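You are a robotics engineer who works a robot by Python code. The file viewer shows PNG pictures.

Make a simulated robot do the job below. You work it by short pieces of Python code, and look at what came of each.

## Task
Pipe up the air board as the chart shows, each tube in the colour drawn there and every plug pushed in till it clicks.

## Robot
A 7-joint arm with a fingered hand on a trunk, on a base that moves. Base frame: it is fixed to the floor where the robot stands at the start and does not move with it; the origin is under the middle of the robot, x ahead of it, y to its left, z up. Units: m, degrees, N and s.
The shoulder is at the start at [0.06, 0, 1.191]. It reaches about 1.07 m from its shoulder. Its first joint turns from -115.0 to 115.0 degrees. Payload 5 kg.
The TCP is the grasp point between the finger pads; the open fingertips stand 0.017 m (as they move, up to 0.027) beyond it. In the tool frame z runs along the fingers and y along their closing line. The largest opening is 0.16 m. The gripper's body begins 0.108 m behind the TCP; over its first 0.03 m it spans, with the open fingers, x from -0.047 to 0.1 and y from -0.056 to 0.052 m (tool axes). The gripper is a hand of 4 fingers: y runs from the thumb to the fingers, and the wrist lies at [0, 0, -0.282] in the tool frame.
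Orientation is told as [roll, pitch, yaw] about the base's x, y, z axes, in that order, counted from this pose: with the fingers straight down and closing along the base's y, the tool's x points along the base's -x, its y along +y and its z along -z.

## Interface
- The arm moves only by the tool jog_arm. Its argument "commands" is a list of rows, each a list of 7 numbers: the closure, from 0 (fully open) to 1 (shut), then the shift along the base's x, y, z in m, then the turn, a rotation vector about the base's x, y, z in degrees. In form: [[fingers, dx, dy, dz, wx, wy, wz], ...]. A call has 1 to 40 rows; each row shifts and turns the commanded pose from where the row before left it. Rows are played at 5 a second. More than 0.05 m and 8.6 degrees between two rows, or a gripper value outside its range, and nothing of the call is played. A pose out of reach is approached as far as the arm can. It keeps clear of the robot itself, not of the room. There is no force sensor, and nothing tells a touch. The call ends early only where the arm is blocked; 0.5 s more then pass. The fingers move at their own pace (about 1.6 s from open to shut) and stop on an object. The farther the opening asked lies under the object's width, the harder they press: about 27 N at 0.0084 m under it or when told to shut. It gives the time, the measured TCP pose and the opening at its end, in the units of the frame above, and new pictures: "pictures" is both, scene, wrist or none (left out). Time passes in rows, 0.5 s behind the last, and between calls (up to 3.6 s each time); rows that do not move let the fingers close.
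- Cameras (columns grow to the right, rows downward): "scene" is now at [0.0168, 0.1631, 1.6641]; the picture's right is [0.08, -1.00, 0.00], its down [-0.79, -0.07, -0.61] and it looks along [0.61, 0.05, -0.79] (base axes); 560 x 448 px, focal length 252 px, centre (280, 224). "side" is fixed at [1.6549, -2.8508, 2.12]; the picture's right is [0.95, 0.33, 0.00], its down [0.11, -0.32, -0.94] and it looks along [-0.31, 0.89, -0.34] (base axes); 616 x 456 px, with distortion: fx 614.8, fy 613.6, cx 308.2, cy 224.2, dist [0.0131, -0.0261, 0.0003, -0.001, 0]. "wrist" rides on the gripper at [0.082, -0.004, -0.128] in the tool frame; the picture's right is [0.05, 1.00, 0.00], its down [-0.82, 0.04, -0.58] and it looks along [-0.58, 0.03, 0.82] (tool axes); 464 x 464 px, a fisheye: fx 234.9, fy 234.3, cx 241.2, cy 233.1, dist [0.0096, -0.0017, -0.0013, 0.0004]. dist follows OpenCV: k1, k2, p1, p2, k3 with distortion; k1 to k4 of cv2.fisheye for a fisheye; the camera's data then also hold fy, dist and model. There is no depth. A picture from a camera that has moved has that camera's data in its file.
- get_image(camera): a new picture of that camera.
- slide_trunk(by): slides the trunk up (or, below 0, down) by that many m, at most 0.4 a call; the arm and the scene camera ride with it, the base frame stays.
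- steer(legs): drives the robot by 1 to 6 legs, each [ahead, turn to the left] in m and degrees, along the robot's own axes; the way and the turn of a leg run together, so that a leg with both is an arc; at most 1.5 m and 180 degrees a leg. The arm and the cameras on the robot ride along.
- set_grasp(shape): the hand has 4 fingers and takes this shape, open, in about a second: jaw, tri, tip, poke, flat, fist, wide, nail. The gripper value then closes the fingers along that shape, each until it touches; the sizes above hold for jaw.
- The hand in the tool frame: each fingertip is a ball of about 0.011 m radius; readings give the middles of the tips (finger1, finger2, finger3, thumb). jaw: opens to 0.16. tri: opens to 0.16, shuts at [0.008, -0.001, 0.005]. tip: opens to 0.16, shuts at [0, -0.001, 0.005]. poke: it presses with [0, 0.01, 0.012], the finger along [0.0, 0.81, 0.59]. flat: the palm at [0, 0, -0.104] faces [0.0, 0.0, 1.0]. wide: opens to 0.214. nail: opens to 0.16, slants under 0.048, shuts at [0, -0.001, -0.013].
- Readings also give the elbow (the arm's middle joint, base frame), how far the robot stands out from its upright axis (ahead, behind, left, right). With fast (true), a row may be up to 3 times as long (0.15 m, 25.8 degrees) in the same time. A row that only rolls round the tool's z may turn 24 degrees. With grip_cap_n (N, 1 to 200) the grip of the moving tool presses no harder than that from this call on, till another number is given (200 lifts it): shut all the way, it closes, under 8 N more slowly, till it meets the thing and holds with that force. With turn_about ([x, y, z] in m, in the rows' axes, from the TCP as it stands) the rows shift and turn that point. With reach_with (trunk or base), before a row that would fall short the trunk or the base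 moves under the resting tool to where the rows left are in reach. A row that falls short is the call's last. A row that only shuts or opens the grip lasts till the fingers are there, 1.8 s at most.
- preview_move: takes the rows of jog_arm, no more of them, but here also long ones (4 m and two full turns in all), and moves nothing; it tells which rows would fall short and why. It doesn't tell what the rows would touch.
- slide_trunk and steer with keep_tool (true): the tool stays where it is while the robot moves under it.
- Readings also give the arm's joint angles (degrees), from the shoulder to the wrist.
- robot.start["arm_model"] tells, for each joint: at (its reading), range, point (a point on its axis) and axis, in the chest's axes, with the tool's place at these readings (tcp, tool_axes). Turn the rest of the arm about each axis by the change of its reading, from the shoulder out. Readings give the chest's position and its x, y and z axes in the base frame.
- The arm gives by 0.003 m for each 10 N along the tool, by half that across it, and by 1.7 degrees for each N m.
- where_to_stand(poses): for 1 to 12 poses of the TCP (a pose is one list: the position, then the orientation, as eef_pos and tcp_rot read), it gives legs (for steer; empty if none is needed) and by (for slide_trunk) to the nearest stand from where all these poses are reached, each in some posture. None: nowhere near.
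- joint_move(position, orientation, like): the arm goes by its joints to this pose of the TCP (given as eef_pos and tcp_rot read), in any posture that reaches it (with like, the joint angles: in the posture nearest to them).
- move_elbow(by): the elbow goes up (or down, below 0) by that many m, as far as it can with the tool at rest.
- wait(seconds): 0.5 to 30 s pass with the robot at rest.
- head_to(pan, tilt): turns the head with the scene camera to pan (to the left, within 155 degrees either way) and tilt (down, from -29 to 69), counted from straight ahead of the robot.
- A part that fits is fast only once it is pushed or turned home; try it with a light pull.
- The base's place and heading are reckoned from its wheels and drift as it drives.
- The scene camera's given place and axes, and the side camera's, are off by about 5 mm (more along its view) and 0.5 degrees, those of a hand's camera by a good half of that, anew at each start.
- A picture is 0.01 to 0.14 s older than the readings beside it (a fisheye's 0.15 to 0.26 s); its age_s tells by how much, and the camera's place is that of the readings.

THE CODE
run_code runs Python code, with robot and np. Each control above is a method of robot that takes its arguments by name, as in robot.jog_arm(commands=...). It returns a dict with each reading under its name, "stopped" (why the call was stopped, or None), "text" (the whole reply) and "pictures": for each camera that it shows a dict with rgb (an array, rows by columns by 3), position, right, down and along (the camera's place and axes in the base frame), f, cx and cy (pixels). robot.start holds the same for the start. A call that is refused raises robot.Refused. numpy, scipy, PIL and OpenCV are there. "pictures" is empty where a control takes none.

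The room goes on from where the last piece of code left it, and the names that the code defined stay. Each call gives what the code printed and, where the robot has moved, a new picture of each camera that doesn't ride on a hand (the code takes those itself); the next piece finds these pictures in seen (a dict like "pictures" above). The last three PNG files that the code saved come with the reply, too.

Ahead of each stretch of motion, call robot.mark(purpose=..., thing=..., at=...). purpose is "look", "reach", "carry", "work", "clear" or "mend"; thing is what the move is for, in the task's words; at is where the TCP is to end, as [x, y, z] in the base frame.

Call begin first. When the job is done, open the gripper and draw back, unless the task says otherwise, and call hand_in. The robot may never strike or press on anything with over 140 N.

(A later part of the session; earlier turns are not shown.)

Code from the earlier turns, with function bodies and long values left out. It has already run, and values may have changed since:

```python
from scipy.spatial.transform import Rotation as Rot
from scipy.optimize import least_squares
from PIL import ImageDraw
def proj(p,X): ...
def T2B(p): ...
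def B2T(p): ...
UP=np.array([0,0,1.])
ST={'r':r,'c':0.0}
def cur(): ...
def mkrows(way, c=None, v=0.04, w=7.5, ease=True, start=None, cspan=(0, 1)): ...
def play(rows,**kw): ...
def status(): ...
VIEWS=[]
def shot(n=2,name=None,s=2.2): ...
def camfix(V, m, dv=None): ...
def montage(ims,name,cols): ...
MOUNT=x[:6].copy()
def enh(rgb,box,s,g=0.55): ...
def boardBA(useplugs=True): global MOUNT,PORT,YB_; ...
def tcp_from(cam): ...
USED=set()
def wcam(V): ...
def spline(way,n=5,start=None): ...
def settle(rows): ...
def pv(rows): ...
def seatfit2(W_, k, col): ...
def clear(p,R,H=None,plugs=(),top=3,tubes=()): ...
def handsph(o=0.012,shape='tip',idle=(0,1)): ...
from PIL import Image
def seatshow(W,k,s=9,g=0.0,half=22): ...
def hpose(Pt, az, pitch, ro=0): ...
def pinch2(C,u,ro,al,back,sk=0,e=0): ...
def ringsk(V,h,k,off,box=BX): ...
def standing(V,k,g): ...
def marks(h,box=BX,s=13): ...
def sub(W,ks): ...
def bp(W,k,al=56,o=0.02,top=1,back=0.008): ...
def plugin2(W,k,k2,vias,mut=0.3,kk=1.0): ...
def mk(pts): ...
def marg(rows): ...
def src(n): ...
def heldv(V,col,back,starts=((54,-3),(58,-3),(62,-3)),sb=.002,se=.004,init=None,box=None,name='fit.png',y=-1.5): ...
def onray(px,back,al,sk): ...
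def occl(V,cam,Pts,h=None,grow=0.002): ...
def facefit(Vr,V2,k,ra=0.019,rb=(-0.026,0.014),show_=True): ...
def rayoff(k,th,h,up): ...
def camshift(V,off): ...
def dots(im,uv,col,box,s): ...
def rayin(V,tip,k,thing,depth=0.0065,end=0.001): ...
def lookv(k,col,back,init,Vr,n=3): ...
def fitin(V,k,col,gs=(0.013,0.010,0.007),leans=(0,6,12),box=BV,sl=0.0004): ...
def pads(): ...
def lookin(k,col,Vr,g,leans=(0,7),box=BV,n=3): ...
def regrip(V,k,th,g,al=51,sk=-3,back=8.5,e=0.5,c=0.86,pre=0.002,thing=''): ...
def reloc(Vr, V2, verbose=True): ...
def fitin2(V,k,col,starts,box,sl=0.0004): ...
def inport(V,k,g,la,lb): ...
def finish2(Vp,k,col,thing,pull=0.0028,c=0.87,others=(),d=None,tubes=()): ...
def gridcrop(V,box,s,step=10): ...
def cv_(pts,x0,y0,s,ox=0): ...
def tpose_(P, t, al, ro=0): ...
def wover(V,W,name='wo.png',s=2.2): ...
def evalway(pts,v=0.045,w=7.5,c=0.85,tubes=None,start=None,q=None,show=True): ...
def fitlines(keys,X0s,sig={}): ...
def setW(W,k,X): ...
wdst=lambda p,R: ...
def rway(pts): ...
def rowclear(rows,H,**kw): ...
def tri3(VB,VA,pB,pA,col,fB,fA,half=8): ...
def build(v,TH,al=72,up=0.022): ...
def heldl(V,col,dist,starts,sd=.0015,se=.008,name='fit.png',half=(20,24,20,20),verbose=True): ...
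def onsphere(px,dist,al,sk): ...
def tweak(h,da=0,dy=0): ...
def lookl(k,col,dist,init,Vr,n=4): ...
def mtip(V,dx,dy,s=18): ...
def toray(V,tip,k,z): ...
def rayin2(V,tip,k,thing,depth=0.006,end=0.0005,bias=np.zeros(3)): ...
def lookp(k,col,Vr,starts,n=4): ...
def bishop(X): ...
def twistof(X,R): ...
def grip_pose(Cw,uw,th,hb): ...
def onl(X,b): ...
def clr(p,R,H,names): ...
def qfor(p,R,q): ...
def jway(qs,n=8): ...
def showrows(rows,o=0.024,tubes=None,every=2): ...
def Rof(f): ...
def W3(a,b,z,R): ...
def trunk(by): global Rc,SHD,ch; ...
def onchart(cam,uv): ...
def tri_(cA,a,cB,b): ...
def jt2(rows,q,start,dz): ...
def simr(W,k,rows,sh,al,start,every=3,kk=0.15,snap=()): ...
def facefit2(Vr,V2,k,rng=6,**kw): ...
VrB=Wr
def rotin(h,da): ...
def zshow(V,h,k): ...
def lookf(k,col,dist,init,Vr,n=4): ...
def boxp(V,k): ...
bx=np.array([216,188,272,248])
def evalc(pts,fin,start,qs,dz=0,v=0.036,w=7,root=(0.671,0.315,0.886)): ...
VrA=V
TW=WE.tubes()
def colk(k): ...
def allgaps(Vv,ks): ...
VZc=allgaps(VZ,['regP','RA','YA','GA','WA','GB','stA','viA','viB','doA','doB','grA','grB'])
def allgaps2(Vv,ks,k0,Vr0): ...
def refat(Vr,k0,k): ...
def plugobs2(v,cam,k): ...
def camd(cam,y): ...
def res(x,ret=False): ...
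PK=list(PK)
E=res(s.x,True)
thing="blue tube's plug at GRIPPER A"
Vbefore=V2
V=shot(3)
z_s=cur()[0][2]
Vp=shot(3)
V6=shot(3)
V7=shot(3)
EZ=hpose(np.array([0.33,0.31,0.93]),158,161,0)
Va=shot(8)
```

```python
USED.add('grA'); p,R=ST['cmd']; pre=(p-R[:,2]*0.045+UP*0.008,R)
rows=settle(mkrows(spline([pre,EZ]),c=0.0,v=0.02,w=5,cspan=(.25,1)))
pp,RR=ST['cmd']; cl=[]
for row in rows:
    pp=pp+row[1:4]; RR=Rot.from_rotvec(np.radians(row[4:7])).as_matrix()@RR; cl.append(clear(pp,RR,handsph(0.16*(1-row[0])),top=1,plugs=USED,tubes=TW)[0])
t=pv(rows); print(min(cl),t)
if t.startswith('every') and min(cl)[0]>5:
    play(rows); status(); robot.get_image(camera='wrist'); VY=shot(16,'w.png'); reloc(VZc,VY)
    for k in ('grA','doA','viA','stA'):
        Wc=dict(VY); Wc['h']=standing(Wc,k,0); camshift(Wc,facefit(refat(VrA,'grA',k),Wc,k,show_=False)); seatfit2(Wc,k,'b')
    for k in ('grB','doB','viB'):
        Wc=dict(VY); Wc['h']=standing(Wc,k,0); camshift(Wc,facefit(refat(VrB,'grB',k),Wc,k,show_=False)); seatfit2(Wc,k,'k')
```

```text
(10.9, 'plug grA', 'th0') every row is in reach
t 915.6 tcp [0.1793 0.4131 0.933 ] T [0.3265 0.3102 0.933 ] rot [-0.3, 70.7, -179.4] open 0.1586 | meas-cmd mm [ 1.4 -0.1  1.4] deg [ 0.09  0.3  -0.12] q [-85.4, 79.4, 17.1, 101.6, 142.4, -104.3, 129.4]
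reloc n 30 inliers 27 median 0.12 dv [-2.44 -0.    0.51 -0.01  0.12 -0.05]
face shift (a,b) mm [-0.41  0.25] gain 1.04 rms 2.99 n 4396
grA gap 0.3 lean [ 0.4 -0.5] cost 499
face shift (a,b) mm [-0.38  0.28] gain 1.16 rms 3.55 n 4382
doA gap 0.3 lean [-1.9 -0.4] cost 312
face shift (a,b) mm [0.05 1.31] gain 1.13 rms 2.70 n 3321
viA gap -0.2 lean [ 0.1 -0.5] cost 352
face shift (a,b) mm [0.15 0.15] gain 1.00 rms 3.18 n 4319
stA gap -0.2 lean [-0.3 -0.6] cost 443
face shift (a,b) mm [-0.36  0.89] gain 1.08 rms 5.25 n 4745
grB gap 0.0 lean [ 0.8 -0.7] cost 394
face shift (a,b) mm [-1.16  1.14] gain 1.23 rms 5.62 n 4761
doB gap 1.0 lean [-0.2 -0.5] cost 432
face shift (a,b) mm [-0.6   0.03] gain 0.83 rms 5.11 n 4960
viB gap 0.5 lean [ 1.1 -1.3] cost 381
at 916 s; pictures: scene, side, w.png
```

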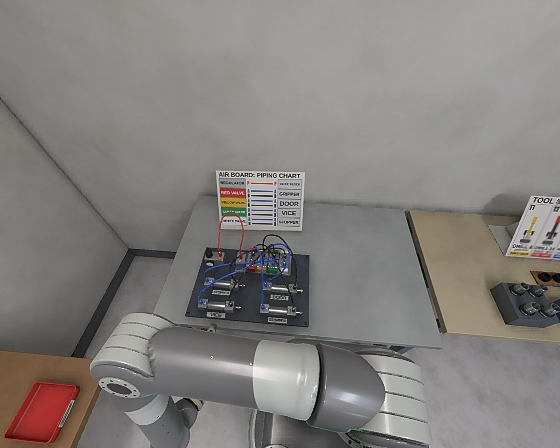

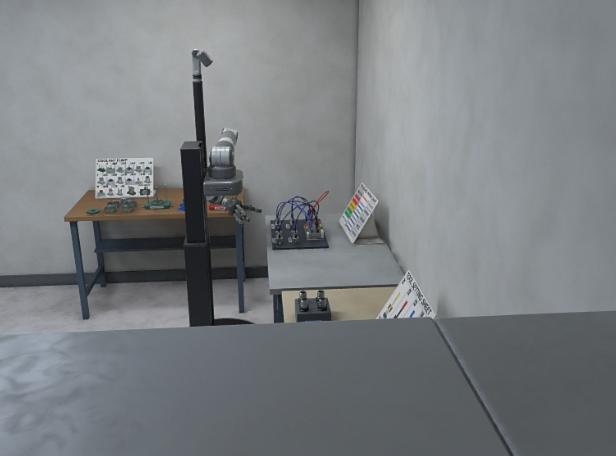

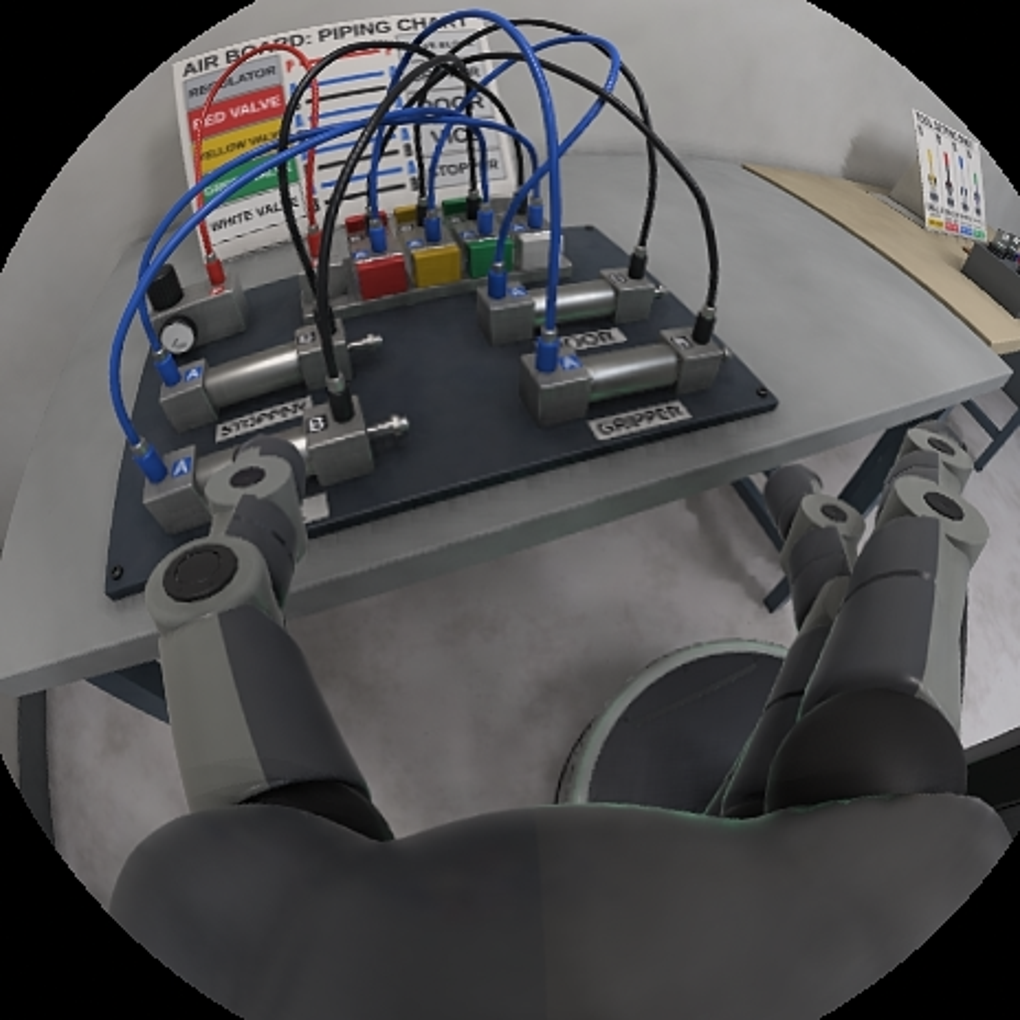

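```python
for k in PK: print(k,np.round(B2T(PORT[k]),4))
print(len(VIEWS), VIEWS[5].keys())
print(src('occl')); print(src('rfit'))
for i,v in enumerate(VIEWS):
    if i<175: print(i,np.round(B2T(v['eef'][0]),3).tolist(),end=' | ')
```

```text
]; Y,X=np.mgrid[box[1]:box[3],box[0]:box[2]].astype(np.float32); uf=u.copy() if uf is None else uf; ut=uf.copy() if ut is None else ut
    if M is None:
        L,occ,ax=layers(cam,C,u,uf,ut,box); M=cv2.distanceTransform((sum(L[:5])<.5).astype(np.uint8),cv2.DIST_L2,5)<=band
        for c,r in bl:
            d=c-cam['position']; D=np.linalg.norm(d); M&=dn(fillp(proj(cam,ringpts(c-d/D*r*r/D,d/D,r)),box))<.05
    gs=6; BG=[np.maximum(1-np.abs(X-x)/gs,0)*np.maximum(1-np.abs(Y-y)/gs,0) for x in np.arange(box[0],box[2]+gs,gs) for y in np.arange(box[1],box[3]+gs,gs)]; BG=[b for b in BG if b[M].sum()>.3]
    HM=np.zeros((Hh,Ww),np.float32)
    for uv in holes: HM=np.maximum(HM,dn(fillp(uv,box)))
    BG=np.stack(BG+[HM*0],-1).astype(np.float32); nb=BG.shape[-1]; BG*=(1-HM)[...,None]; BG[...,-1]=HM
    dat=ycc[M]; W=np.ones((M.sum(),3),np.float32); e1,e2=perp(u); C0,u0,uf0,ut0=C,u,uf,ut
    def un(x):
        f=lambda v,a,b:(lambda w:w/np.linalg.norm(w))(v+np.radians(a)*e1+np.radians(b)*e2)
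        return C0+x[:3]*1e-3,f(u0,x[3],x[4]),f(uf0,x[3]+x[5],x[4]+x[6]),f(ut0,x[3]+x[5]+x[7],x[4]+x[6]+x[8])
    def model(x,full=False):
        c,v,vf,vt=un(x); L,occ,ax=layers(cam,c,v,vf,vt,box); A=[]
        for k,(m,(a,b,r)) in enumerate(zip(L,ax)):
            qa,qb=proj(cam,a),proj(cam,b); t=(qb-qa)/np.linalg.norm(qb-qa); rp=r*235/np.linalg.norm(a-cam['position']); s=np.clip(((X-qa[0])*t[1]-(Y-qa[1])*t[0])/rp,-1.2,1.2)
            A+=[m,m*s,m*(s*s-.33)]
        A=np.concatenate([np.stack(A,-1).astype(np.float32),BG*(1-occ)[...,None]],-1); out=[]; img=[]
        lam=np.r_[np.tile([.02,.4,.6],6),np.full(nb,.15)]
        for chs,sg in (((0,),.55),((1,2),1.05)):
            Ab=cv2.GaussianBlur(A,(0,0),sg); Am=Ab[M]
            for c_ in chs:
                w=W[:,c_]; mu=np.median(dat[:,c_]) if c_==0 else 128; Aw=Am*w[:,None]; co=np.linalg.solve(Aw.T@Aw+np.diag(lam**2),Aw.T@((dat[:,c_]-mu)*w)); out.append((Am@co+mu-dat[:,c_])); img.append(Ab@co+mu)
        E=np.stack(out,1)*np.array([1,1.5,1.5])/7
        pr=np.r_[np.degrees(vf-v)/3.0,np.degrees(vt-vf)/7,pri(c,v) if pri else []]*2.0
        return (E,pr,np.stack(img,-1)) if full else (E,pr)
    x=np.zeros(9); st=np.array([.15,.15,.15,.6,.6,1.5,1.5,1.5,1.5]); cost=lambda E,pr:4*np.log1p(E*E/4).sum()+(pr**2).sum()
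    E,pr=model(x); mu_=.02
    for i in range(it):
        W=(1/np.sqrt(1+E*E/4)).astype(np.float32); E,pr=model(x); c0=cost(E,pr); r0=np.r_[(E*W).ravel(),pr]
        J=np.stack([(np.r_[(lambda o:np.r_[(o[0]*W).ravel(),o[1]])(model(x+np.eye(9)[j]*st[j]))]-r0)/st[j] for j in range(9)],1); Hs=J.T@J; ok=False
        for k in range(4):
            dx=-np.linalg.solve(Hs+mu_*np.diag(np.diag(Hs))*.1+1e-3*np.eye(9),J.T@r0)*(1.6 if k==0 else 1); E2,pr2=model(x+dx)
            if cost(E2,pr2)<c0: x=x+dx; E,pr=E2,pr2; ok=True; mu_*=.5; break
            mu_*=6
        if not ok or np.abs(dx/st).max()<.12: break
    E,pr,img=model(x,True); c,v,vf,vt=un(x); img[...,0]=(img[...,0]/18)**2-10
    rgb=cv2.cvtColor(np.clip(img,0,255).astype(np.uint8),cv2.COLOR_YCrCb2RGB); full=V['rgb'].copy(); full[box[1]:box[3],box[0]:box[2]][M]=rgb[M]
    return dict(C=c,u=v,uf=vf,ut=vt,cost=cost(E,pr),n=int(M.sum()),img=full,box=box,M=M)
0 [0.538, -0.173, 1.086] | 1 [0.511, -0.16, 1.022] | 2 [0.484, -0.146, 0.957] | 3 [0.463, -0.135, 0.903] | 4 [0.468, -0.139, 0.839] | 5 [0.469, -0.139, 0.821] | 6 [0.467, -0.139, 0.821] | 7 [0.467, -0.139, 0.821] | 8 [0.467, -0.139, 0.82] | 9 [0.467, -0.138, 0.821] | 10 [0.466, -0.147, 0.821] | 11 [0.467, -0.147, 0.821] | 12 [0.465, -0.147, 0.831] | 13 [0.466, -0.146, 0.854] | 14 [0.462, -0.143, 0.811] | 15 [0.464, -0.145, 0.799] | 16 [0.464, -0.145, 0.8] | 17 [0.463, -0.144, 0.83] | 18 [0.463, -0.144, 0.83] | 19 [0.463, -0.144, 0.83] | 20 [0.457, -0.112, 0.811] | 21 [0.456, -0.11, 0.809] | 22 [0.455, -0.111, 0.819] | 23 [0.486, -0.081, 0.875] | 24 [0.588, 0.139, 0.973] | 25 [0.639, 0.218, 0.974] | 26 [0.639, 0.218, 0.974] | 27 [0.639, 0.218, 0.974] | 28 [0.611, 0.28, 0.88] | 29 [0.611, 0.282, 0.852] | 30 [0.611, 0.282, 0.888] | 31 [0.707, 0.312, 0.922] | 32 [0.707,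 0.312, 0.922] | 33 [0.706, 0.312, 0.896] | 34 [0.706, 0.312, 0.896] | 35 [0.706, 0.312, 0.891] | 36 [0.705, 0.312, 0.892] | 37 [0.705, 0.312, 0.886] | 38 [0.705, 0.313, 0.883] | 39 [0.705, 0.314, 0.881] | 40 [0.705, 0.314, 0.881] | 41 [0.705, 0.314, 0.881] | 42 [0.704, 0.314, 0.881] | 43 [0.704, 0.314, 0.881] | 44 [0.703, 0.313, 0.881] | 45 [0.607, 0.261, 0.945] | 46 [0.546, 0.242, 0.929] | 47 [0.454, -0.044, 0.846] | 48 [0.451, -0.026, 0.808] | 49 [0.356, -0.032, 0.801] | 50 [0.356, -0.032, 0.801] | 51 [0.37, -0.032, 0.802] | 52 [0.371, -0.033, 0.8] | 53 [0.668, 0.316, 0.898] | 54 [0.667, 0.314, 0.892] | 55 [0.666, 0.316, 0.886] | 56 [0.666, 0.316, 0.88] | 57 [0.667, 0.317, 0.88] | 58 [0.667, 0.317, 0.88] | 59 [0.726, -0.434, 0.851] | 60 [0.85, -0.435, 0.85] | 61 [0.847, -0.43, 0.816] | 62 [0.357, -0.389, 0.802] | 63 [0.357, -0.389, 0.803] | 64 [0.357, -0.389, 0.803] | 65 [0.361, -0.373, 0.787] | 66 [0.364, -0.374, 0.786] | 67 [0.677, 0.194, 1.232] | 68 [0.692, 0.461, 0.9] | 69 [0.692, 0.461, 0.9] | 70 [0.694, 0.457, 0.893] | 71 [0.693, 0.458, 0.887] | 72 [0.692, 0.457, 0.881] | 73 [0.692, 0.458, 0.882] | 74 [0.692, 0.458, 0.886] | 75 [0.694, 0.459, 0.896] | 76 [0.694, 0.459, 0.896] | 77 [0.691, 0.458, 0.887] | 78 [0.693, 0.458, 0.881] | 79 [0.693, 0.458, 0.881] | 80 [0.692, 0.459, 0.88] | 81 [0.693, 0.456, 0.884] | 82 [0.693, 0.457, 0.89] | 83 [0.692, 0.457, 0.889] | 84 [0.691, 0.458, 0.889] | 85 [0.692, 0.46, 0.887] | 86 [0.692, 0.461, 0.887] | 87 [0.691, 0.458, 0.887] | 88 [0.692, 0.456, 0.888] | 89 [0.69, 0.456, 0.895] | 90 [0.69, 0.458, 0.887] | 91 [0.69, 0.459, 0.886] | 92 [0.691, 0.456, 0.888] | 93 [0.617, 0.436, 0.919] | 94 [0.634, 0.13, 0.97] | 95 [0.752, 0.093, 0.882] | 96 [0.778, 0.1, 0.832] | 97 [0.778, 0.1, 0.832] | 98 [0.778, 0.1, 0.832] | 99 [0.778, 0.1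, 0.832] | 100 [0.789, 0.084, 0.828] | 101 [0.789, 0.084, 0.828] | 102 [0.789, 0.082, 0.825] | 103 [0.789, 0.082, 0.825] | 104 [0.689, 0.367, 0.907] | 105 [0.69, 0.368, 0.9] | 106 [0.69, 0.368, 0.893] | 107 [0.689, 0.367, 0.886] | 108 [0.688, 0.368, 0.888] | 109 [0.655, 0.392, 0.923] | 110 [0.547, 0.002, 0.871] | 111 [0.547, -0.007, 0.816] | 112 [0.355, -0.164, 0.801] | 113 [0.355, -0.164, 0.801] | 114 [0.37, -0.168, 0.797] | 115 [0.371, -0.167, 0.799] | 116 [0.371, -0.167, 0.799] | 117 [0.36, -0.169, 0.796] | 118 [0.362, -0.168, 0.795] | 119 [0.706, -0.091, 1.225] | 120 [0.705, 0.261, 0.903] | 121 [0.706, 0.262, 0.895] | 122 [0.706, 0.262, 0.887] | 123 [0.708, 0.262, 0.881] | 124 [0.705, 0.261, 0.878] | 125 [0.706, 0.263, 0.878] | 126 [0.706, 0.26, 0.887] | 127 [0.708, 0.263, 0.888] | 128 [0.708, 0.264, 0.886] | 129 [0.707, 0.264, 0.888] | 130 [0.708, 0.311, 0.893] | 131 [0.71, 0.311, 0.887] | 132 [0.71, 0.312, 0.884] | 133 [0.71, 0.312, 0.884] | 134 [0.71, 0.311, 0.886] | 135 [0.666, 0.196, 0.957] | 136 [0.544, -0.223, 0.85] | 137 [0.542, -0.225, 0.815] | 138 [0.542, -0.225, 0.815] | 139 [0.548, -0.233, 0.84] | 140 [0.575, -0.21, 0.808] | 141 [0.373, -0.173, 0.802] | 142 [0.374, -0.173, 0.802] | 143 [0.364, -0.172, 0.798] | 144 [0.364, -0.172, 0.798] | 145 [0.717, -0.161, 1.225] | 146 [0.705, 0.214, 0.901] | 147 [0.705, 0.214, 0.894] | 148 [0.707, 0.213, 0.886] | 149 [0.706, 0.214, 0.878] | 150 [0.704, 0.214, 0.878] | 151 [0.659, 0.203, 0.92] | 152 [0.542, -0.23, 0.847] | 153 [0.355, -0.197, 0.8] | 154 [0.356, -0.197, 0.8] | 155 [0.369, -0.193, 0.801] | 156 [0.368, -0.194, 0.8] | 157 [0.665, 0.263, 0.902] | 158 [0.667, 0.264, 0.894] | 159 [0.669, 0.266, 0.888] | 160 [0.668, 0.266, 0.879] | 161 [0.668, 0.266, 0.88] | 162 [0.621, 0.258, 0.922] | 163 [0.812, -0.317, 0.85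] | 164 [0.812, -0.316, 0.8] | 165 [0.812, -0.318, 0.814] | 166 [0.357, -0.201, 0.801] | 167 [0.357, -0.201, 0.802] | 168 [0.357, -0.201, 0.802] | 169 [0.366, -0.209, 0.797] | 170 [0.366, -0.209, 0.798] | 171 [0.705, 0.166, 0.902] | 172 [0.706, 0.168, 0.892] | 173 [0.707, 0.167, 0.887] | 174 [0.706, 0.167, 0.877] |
at 916 s; pictures: none, as the robot has not moved
```

```python
ks=['RA','YA','GA','WA','RB','YB','GB','WB','P']
rows=[]
for i,V in enumerate(VIEWS):
    c=V.get('cam') or wcam(V)
    out=[]
    for k in ks:
        P=PORT[k]+UP*0.015
        d=P-c['position']; dist=np.linalg.norm(d)
        if d@c['along']<=0.2*dist: continue
        uv=proj(c,P)
        if 10<uv[0]<454 and 10<uv[1]<454 and dist<0.26:
            el=np.degrees(np.arcsin(-d[2]/dist))
            out.append('%s %.0f/%.0f'%(k,dist*1e3,el))
    if out and i>=170: print(i,' '.join(out))
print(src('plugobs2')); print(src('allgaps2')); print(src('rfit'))
```

```text
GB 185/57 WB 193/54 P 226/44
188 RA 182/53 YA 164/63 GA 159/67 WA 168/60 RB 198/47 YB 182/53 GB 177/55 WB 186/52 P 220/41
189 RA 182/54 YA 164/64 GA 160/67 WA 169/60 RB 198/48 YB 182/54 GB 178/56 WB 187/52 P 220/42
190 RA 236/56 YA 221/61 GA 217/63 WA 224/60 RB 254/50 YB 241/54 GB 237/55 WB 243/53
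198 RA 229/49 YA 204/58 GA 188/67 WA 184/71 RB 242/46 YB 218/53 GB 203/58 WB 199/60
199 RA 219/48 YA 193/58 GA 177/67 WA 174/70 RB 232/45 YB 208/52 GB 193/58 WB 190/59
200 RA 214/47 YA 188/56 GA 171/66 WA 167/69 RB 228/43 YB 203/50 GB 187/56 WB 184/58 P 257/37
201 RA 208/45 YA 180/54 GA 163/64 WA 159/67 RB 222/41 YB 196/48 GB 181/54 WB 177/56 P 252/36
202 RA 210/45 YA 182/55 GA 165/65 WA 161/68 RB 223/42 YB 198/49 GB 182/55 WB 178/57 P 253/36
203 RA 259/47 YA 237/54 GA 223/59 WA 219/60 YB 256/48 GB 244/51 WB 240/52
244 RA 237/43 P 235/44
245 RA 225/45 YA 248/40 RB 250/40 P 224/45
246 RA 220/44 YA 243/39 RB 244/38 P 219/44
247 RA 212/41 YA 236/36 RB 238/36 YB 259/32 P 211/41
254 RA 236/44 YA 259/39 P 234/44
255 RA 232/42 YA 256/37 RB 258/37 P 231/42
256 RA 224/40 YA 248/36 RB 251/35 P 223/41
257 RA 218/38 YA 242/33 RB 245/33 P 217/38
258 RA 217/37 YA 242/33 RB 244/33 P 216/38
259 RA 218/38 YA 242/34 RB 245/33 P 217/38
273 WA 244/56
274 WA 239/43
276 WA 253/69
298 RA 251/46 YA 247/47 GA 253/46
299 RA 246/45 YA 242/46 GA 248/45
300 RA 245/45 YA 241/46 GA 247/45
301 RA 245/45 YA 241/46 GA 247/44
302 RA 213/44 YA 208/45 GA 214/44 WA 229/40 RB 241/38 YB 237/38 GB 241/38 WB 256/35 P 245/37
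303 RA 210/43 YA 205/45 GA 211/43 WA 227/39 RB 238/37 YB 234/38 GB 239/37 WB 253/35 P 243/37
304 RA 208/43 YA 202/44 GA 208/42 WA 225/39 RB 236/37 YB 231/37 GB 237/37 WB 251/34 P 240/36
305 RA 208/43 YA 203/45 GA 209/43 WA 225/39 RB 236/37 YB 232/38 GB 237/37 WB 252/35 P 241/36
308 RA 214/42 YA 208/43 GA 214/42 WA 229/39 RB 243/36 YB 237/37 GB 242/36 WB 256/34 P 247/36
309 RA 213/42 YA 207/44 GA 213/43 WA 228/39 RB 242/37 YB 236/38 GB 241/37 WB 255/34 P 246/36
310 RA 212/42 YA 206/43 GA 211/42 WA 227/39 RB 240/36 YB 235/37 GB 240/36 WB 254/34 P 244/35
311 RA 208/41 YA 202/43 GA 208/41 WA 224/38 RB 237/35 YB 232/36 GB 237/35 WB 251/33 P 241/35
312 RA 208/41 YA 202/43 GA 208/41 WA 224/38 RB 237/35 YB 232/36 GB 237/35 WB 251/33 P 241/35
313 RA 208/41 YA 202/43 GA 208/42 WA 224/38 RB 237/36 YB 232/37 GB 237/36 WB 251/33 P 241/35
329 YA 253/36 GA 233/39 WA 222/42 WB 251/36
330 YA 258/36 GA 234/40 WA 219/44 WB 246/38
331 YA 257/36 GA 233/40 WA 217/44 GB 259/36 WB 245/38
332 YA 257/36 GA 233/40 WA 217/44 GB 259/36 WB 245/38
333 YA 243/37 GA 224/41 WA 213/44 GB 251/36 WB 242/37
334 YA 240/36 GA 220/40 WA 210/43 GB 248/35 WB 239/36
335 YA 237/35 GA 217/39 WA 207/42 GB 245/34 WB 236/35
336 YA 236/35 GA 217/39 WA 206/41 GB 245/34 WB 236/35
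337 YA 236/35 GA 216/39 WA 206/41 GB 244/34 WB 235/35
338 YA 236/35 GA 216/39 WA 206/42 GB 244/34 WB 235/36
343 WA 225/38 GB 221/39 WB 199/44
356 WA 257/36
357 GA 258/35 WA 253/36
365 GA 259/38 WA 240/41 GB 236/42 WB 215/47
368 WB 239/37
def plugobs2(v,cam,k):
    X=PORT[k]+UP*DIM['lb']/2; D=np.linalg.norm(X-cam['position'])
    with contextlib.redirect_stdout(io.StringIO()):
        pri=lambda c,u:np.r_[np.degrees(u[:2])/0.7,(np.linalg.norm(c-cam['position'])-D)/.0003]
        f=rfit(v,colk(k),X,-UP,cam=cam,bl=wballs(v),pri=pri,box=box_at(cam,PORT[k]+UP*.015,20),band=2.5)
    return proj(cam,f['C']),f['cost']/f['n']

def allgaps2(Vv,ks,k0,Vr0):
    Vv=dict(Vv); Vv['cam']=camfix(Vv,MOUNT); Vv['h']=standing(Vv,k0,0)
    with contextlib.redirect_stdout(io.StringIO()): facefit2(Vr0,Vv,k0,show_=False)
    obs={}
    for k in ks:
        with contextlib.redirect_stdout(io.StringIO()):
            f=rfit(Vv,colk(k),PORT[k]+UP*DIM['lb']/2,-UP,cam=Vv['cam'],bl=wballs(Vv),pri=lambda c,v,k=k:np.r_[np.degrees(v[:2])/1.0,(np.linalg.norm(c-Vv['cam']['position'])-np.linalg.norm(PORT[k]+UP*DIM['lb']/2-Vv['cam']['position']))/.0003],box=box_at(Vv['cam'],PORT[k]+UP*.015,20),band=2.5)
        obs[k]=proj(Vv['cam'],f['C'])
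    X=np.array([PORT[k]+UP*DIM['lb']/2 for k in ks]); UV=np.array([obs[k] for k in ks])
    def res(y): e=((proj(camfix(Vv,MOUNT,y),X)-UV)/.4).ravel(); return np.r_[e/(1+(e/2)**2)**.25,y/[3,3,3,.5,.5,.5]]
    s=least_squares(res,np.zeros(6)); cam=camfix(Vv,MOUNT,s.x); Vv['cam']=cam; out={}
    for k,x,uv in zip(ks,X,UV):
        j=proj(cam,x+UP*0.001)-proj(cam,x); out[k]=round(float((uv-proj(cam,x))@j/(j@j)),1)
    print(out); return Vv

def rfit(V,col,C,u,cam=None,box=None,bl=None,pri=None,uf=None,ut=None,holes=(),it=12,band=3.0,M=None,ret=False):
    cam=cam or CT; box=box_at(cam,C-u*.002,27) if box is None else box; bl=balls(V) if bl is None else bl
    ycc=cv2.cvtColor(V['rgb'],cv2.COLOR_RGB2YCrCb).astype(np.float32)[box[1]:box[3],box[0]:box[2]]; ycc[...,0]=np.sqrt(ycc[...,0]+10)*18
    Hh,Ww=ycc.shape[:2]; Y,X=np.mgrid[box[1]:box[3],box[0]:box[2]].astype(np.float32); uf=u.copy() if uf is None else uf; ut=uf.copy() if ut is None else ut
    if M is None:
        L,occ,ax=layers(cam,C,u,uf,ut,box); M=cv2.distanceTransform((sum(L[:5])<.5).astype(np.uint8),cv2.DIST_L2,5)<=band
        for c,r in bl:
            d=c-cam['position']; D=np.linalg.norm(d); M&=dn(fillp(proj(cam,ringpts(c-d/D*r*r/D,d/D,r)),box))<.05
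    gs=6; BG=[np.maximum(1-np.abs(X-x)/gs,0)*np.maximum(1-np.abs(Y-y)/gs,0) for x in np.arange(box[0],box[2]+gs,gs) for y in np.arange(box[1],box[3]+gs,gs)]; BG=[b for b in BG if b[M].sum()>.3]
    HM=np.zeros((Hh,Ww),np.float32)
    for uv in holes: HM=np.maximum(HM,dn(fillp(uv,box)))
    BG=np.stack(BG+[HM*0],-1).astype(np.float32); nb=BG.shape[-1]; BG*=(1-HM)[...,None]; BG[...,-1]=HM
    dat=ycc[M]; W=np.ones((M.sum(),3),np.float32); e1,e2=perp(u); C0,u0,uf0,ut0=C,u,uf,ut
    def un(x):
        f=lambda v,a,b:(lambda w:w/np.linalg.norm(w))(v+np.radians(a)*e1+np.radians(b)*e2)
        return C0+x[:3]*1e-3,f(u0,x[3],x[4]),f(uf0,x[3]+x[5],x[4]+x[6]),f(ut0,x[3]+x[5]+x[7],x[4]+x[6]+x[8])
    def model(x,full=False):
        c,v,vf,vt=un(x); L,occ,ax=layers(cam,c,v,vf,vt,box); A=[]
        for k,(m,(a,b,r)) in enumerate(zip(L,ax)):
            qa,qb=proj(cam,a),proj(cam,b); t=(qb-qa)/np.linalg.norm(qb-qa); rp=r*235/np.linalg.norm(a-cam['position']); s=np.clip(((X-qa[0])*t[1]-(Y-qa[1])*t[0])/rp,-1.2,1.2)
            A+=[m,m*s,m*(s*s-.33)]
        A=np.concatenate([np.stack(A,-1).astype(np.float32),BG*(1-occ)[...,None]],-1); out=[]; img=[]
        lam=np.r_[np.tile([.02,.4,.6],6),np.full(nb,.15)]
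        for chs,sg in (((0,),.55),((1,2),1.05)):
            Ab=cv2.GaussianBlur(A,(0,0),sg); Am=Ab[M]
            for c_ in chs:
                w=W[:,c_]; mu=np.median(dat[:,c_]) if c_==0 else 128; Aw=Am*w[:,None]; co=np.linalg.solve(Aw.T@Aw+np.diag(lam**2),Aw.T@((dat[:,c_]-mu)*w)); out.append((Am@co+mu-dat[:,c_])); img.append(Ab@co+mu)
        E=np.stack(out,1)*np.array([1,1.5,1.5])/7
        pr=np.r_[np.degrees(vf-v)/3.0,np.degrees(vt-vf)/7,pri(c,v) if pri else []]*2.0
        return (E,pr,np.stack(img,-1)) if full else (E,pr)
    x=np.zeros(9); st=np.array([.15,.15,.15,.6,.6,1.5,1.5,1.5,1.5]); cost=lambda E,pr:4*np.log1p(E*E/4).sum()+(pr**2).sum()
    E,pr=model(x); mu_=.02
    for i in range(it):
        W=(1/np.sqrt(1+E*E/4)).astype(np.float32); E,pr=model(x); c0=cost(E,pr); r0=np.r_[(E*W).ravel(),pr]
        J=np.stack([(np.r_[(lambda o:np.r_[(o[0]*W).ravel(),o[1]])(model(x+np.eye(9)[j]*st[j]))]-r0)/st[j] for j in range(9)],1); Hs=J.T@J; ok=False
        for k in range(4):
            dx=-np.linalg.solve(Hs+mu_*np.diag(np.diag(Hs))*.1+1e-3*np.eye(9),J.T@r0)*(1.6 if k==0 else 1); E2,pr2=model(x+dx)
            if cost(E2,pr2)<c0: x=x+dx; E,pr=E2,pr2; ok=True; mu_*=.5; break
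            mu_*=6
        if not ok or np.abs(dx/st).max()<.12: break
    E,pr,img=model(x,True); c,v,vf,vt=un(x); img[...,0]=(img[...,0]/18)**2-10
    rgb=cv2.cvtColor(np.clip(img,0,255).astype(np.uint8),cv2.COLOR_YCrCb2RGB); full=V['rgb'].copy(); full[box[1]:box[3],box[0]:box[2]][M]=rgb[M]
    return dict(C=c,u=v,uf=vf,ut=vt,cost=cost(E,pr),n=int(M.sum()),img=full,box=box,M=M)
at 916 s; pictures: none, as the robot has not moved
```

```python
def rowcrop(i,s=8,pad=16):
    V=VIEWS[i]; c=V.get('cam') or wcam(V)
    P=np.array([proj(c,PORT[k]+UP*z) for k in ['RA','YA','GA','WA'] for z in (0,0.03)])
    box=np.clip(np.r_[P.min(0)-pad,P.max(0)+pad],0,464).astype(int)
    I=enh(V['rgb'],box,s,.6); ImageDraw.Draw(I).text((3,3),str(i),fill=(255,255,0)); return I
for n,i in enumerate([305,312,189]):
    I=rowcrop(i,s=10,pad=20); print(I.size); I.save('rc%d.png'%n)
```

```text
(2160, 770)
(2170, 800)
(2520, 910)
at 916 s; pictures: none, as the robot has not moved
```

View rc0.png

```text
The path rc0.png is not an absolute path, it should start with `/`. Maybe you meant /rc0.png?
```

```python
import os
print(os.getcwd())
A=Image.open('rc0.png'); B=Image.open('rc1.png'); C=Image.open('rc2.png')
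A.resize((1512,539)).save('a.png'); B.resize((1519,560)).save('b.png'); C.resize((1512,546)).save('c.png')
```

```text
/workdir/runs/start0
at 916 s; pictures: a.png, b.png, c.png
```

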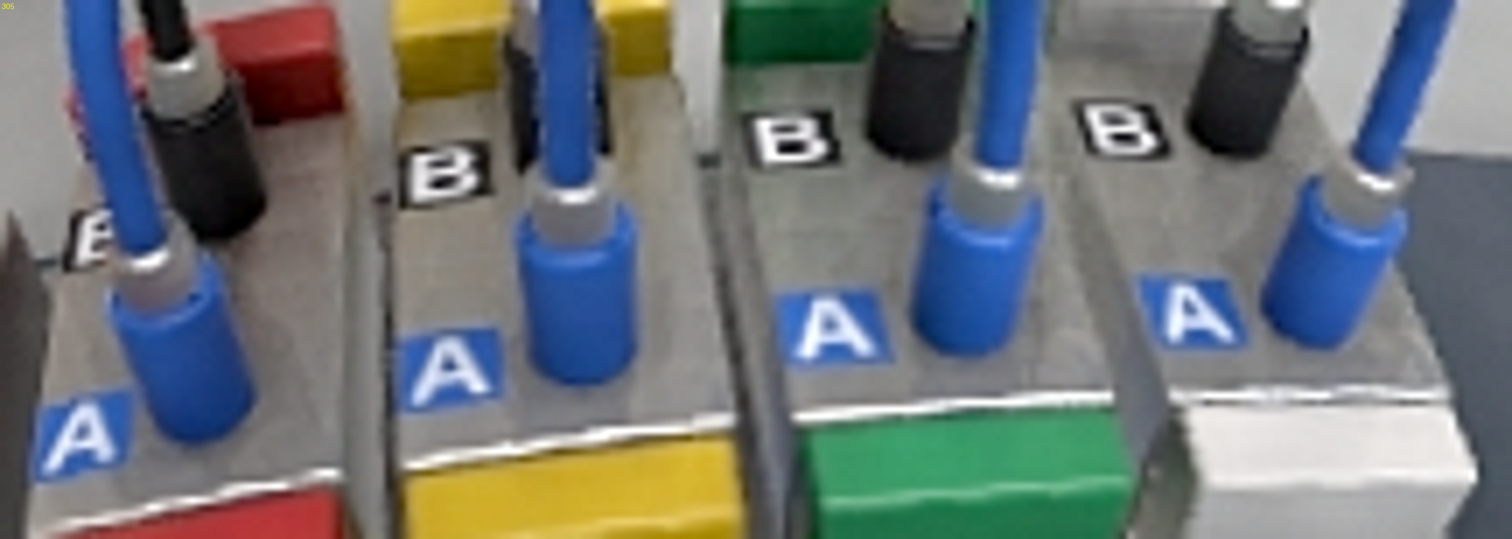

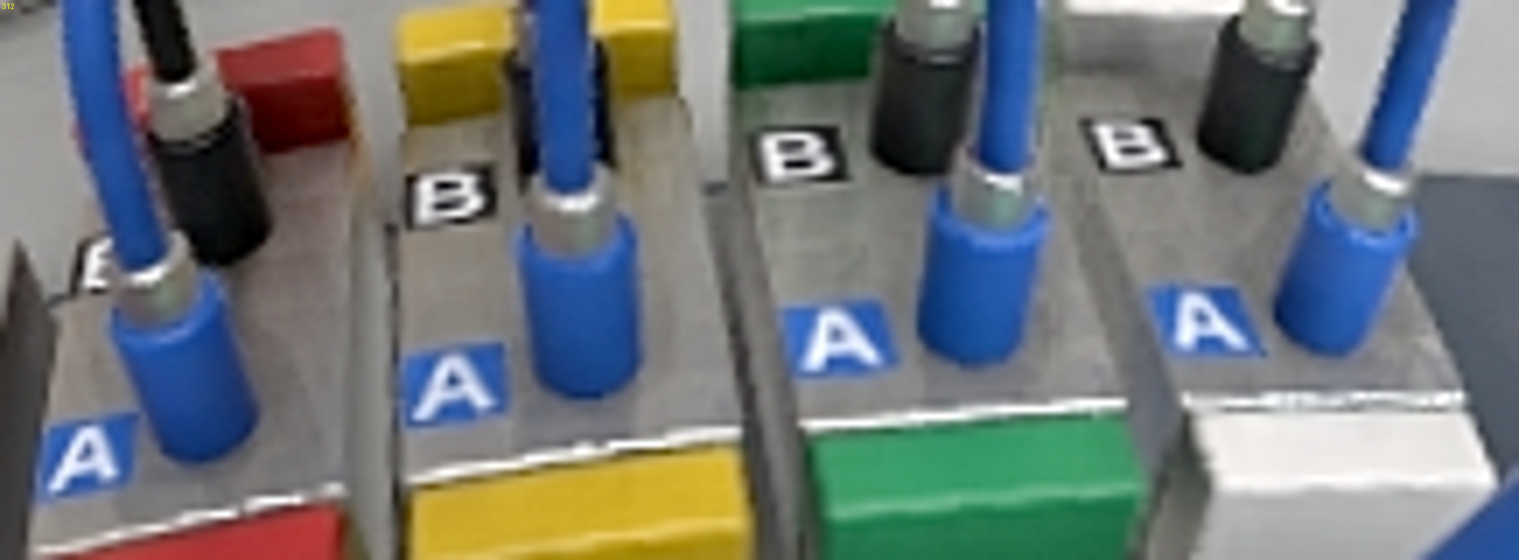

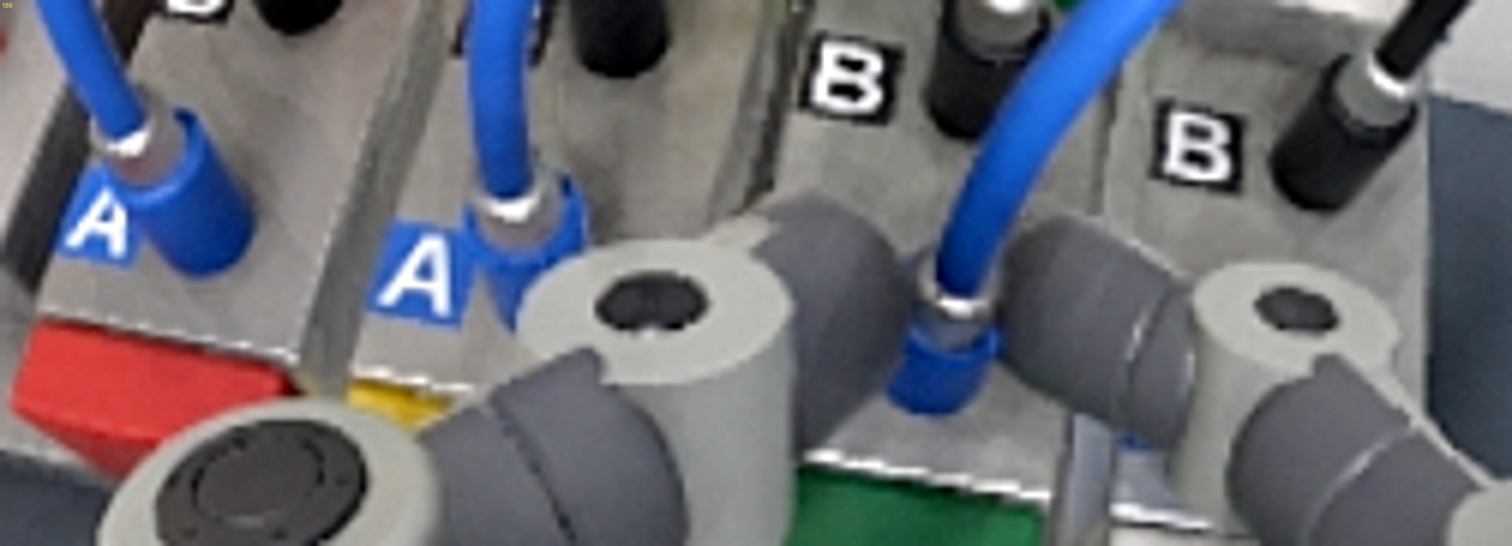

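```python
from scipy.ndimage import map_coordinates, gaussian_filter
def camv(i):
    V=VIEWS[i]; return camfix(V,MOUNT)
ST_=0.0002
Ag,Bg=np.meshgrid(np.arange(.016,-.026,-ST_),np.arange(.026,-.016,-ST_),indexing='ij')
def rect(i,k,off=(0,0),cam=None):
    c=cam or camv(i); P=PORT[k]+T2B(np.stack([Ag.ravel()+off[0],Bg.ravel()+off[1],0*Ag.ravel()],1))
    uv=proj(c,P); I=VIEWS[i]['rgb'].astype(float)
    return np.stack([map_coordinates(I[...,ch],[uv[:,1],uv[:,0]],order=3,mode='nearest') for ch in range(3)],1).reshape(Ag.shape+(3,))
rows=[np.hstack([rect(i,k) for k in ['RA','YA','GA','WA']]) for i in (300,305,312)]
Image.fromarray(np.clip(np.vstack(rows)*1.3,0,255).astype(np.uint8)).resize((1680,1260),Image.BICUBIC).save('a.png')
```

```text
at 916 s; pictures: a.png
```

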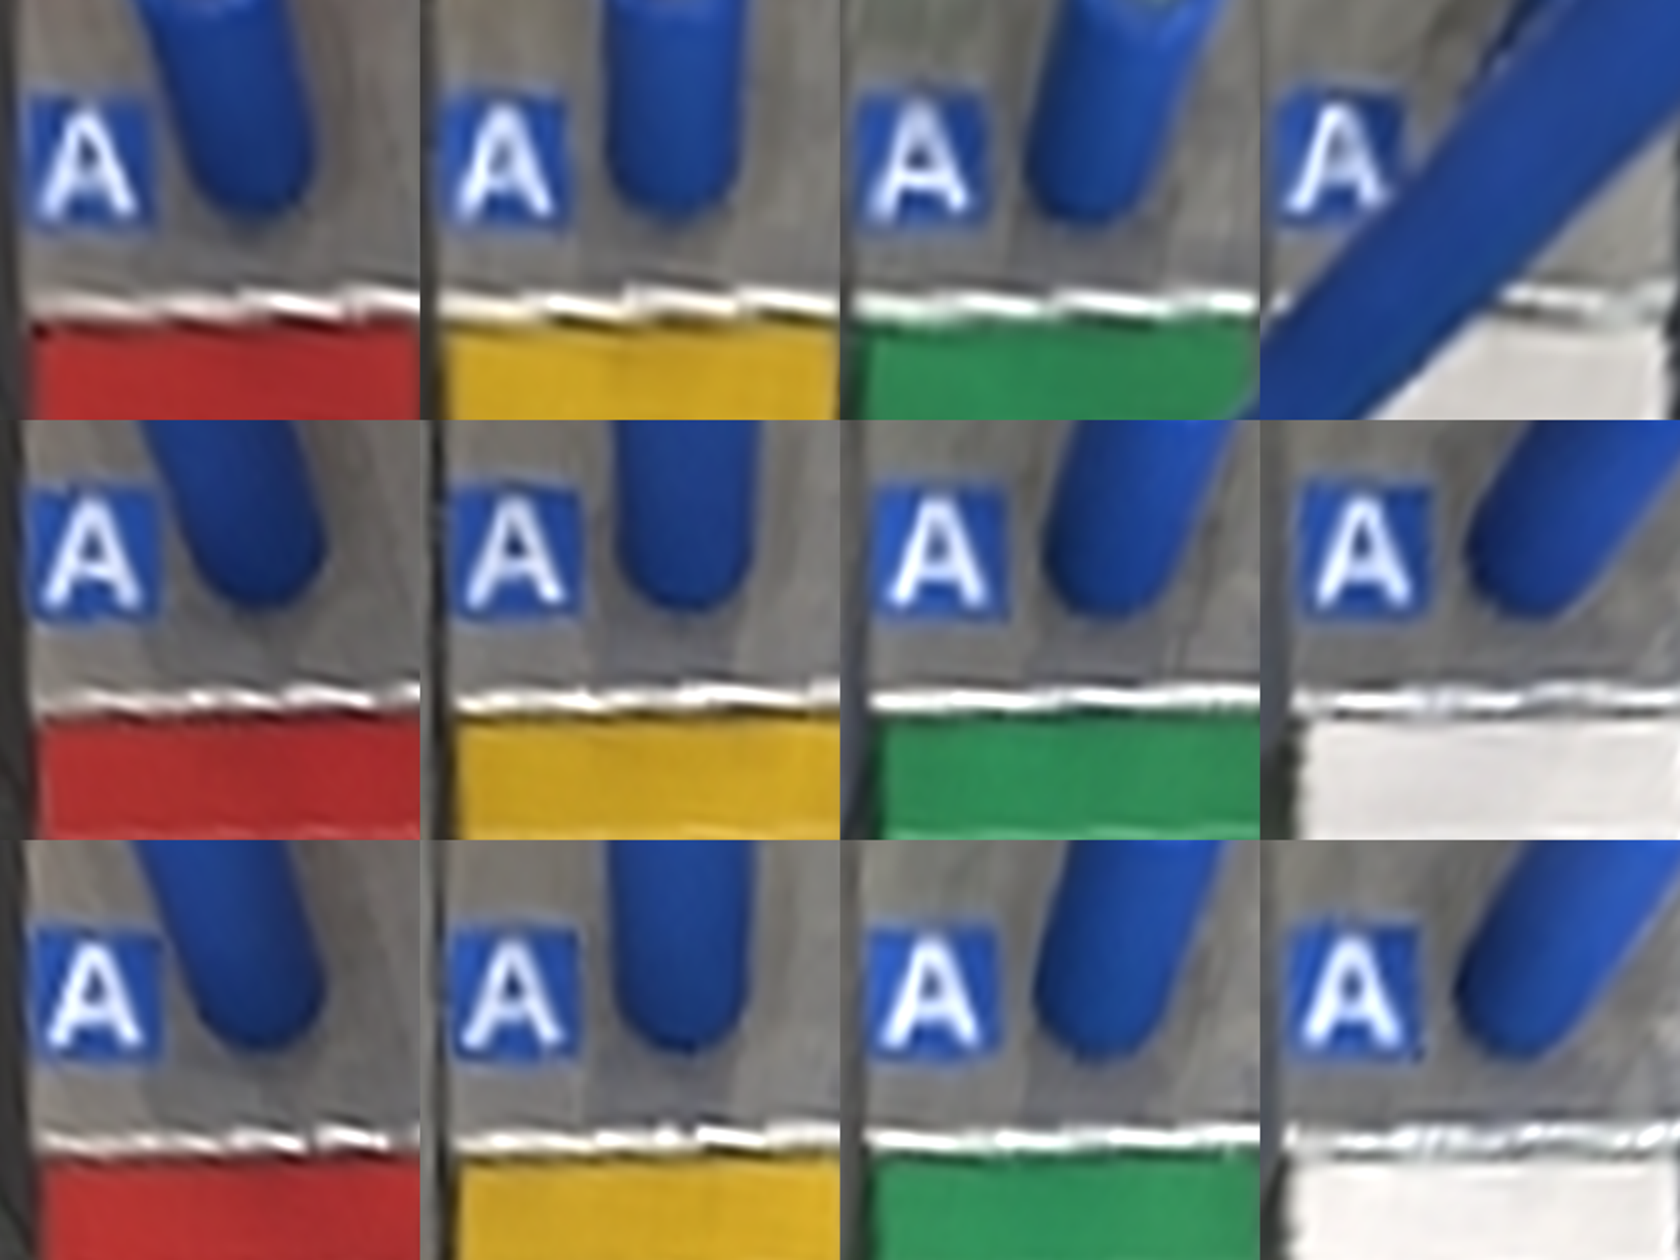

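```python
def rectg(i,k,A,B,cam=None,order=3):
    c=cam or camv(i); P=PORT[k]+T2B(np.stack([A.ravel(),B.ravel(),0*A.ravel()],1))
    uv=proj(c,P); I=VIEWS[i]['rgb'].astype(float)
    return np.stack([map_coordinates(I[...,ch],[uv[:,1],uv[:,0]],order=order,mode='nearest') for ch in range(3)],1).reshape(A.shape+(3,))
Ag2,Bg2=np.meshgrid(np.arange(.06,-.026,-ST_),np.arange(.030,-.016,-ST_),indexing='ij')
ids=[302,303,304,305,308,309,310,311,312,313]
# align each view/valve on the A label to a common template
LA,LB=np.meshgrid(np.arange(.0085,-.0085,-.0004),np.arange(.0255,.0085,-.0004),indexing='ij')
def lum(I): return I@np.array([.299,.587,.114])
def align(i,k,tmpl,LA,LB,x0=(0,0),rng=3):
    c=camv(i); Y=lum(VIEWS[i]['rgb'].astype(float))
    from scipy.ndimage import spline_filter
    Yf=spline_filter(Y,3)
    def smp(x,order=3):
        P=PORT[k]+T2B(np.stack([LA.ravel()+x[0]*1e-3,LB.ravel()+x[1]*1e-3,0*LA.ravel()],1)); uv=proj(c,P)
        return map_coordinates(Yf,[uv[:,1],uv[:,0]],order=3,prefilter=False,mode='nearest')
    if tmpl is None: return smp(x0).reshape(LA.shape)
    t=tmpl.ravel(); t=(t-t.mean())/t.std(); best=(-2,)
    for a in np.arange(-rng,rng+.1,1.):
        for b in np.arange(-rng,rng+.1,1.):
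            s=smp((x0[0]+a,x0[1]+b)); cc=np.corrcoef(s,t)[0,1]
            if cc>best[0]: best=(cc,x0[0]+a,x0[1]+b)
    def res(x): s=smp(x); return (s-s.mean())/s.std()-t
    s=least_squares(res,best[1:],diff_step=None,jac='3-point',x_scale=1)
    return s.x,1-np.mean(s.fun**2)/2,smp(s.x).reshape(LA.shape)
tm=align(305,'GA',None,LA,LB)
for it in range(2):
    OFF={}; acc=[]
    for i in ids:
        for k in ['RA','YA','GA','WA']:
            x,cc,s=align(i,k,tm,LA,LB); OFF[i,k]=(x,cc)
            if cc>.85: acc.append(s)
    tm=np.mean(acc,0)
TMA=tm
for i in ids: print(i,[(np.round(OFF[i,k][0],2).tolist(),round(OFF[i,k][1],2)) for k in ['RA','YA','GA','WA']])
AV={k:np.mean([rectg(i,k,Ag2+OFF[i,k][0][0]*1e-3,Bg2+OFF[i,k][0][1]*1e-3) for i in ids if OFF[i,k][1]>.85],0) for k in ['RA','YA','GA','WA']}
I=Image.fromarray(np.clip(np.hstack([AV[k] for k in AV])*1.4,0,255).astype(np.uint8)).resize((1840,860),Image.BICUBIC); d=ImageDraw.Draw(I)
for a in (-6.8,39-6.8):
    y=(60-a)*10
    for x in range(0,1840,12): d.line([x,y,x+3,y],fill=(255,255,0))
I.save('a.png')
```

```text
302 [([-1.7, 1.43], np.float64(0.97)), ([-1.56, 1.33], np.float64(0.97)), ([-1.68, 1.37], np.float64(0.99)), ([-1.67, 1.38], np.float64(0.98))]
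303 [([-2.87, -0.39], np.float64(0.98)), ([-2.65, -0.41], np.float64(0.97)), ([-2.59, -0.43], np.float64(0.99)), ([-2.38, -0.6], np.float64(0.98))]
304 [([-1.89, 1.0], np.float64(0.98)), ([-1.69, 1.06], np.float64(0.97)), ([-1.66, 1.14], np.float64(0.99)), ([-1.52, 1.04], np.float64(0.98))]
305 [([-0.09, 0.58], np.float64(0.98)), ([0.04, 0.26], np.float64(0.97)), ([0.0, -0.01], np.float64(0.99)), ([0.08, -0.44], np.float64(0.98))]
308 [([-1.54, 0.41], np.float64(0.98)), ([-1.52, 0.49], np.float64(0.96)), ([-1.53, 0.63], np.float64(0.99)), ([-1.61, 0.79], np.float64(0.98))]
309 [([-0.93, 0.1], np.float64(0.97)), ([-0.91, 0.09], np.float64(0.97)), ([-1.0, 0.18], np.float64(0.99)), ([-0.96, 0.18], np.float64(0.98))]
310 [([-0.37, -0.32], np.float64(0.98)), ([-0.43, -0.4], np.float64(0.97)), ([-0.48, -0.44], np.float64(0.99)), ([-0.55, -0.62], np.float64(0.98))]
311 [([-3.57, 0.37], np.float64(0.98)), ([-3.55, 0.51], np.float64(0.96)), ([-3.52, 0.76], np.float64(0.99)), ([-3.57, 0.96], np.float64(0.98))]
312 [([-2.37, 0.33], np.float64(0.98)), ([-2.23, 0.44], np.float64(0.96)), ([-2.06, 0.61], np.float64(0.99)), ([-1.99, 0.67], np.float64(0.98))]
313 [([-2.58, 0.32], np.float64(0.98)), ([-2.52, 0.26], np.float64(0.96)), ([-2.46, 0.26], np.float64(0.99)), ([-2.46, 0.1], np.float64(0.98))]
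at 916 s; pictures: a.png
```

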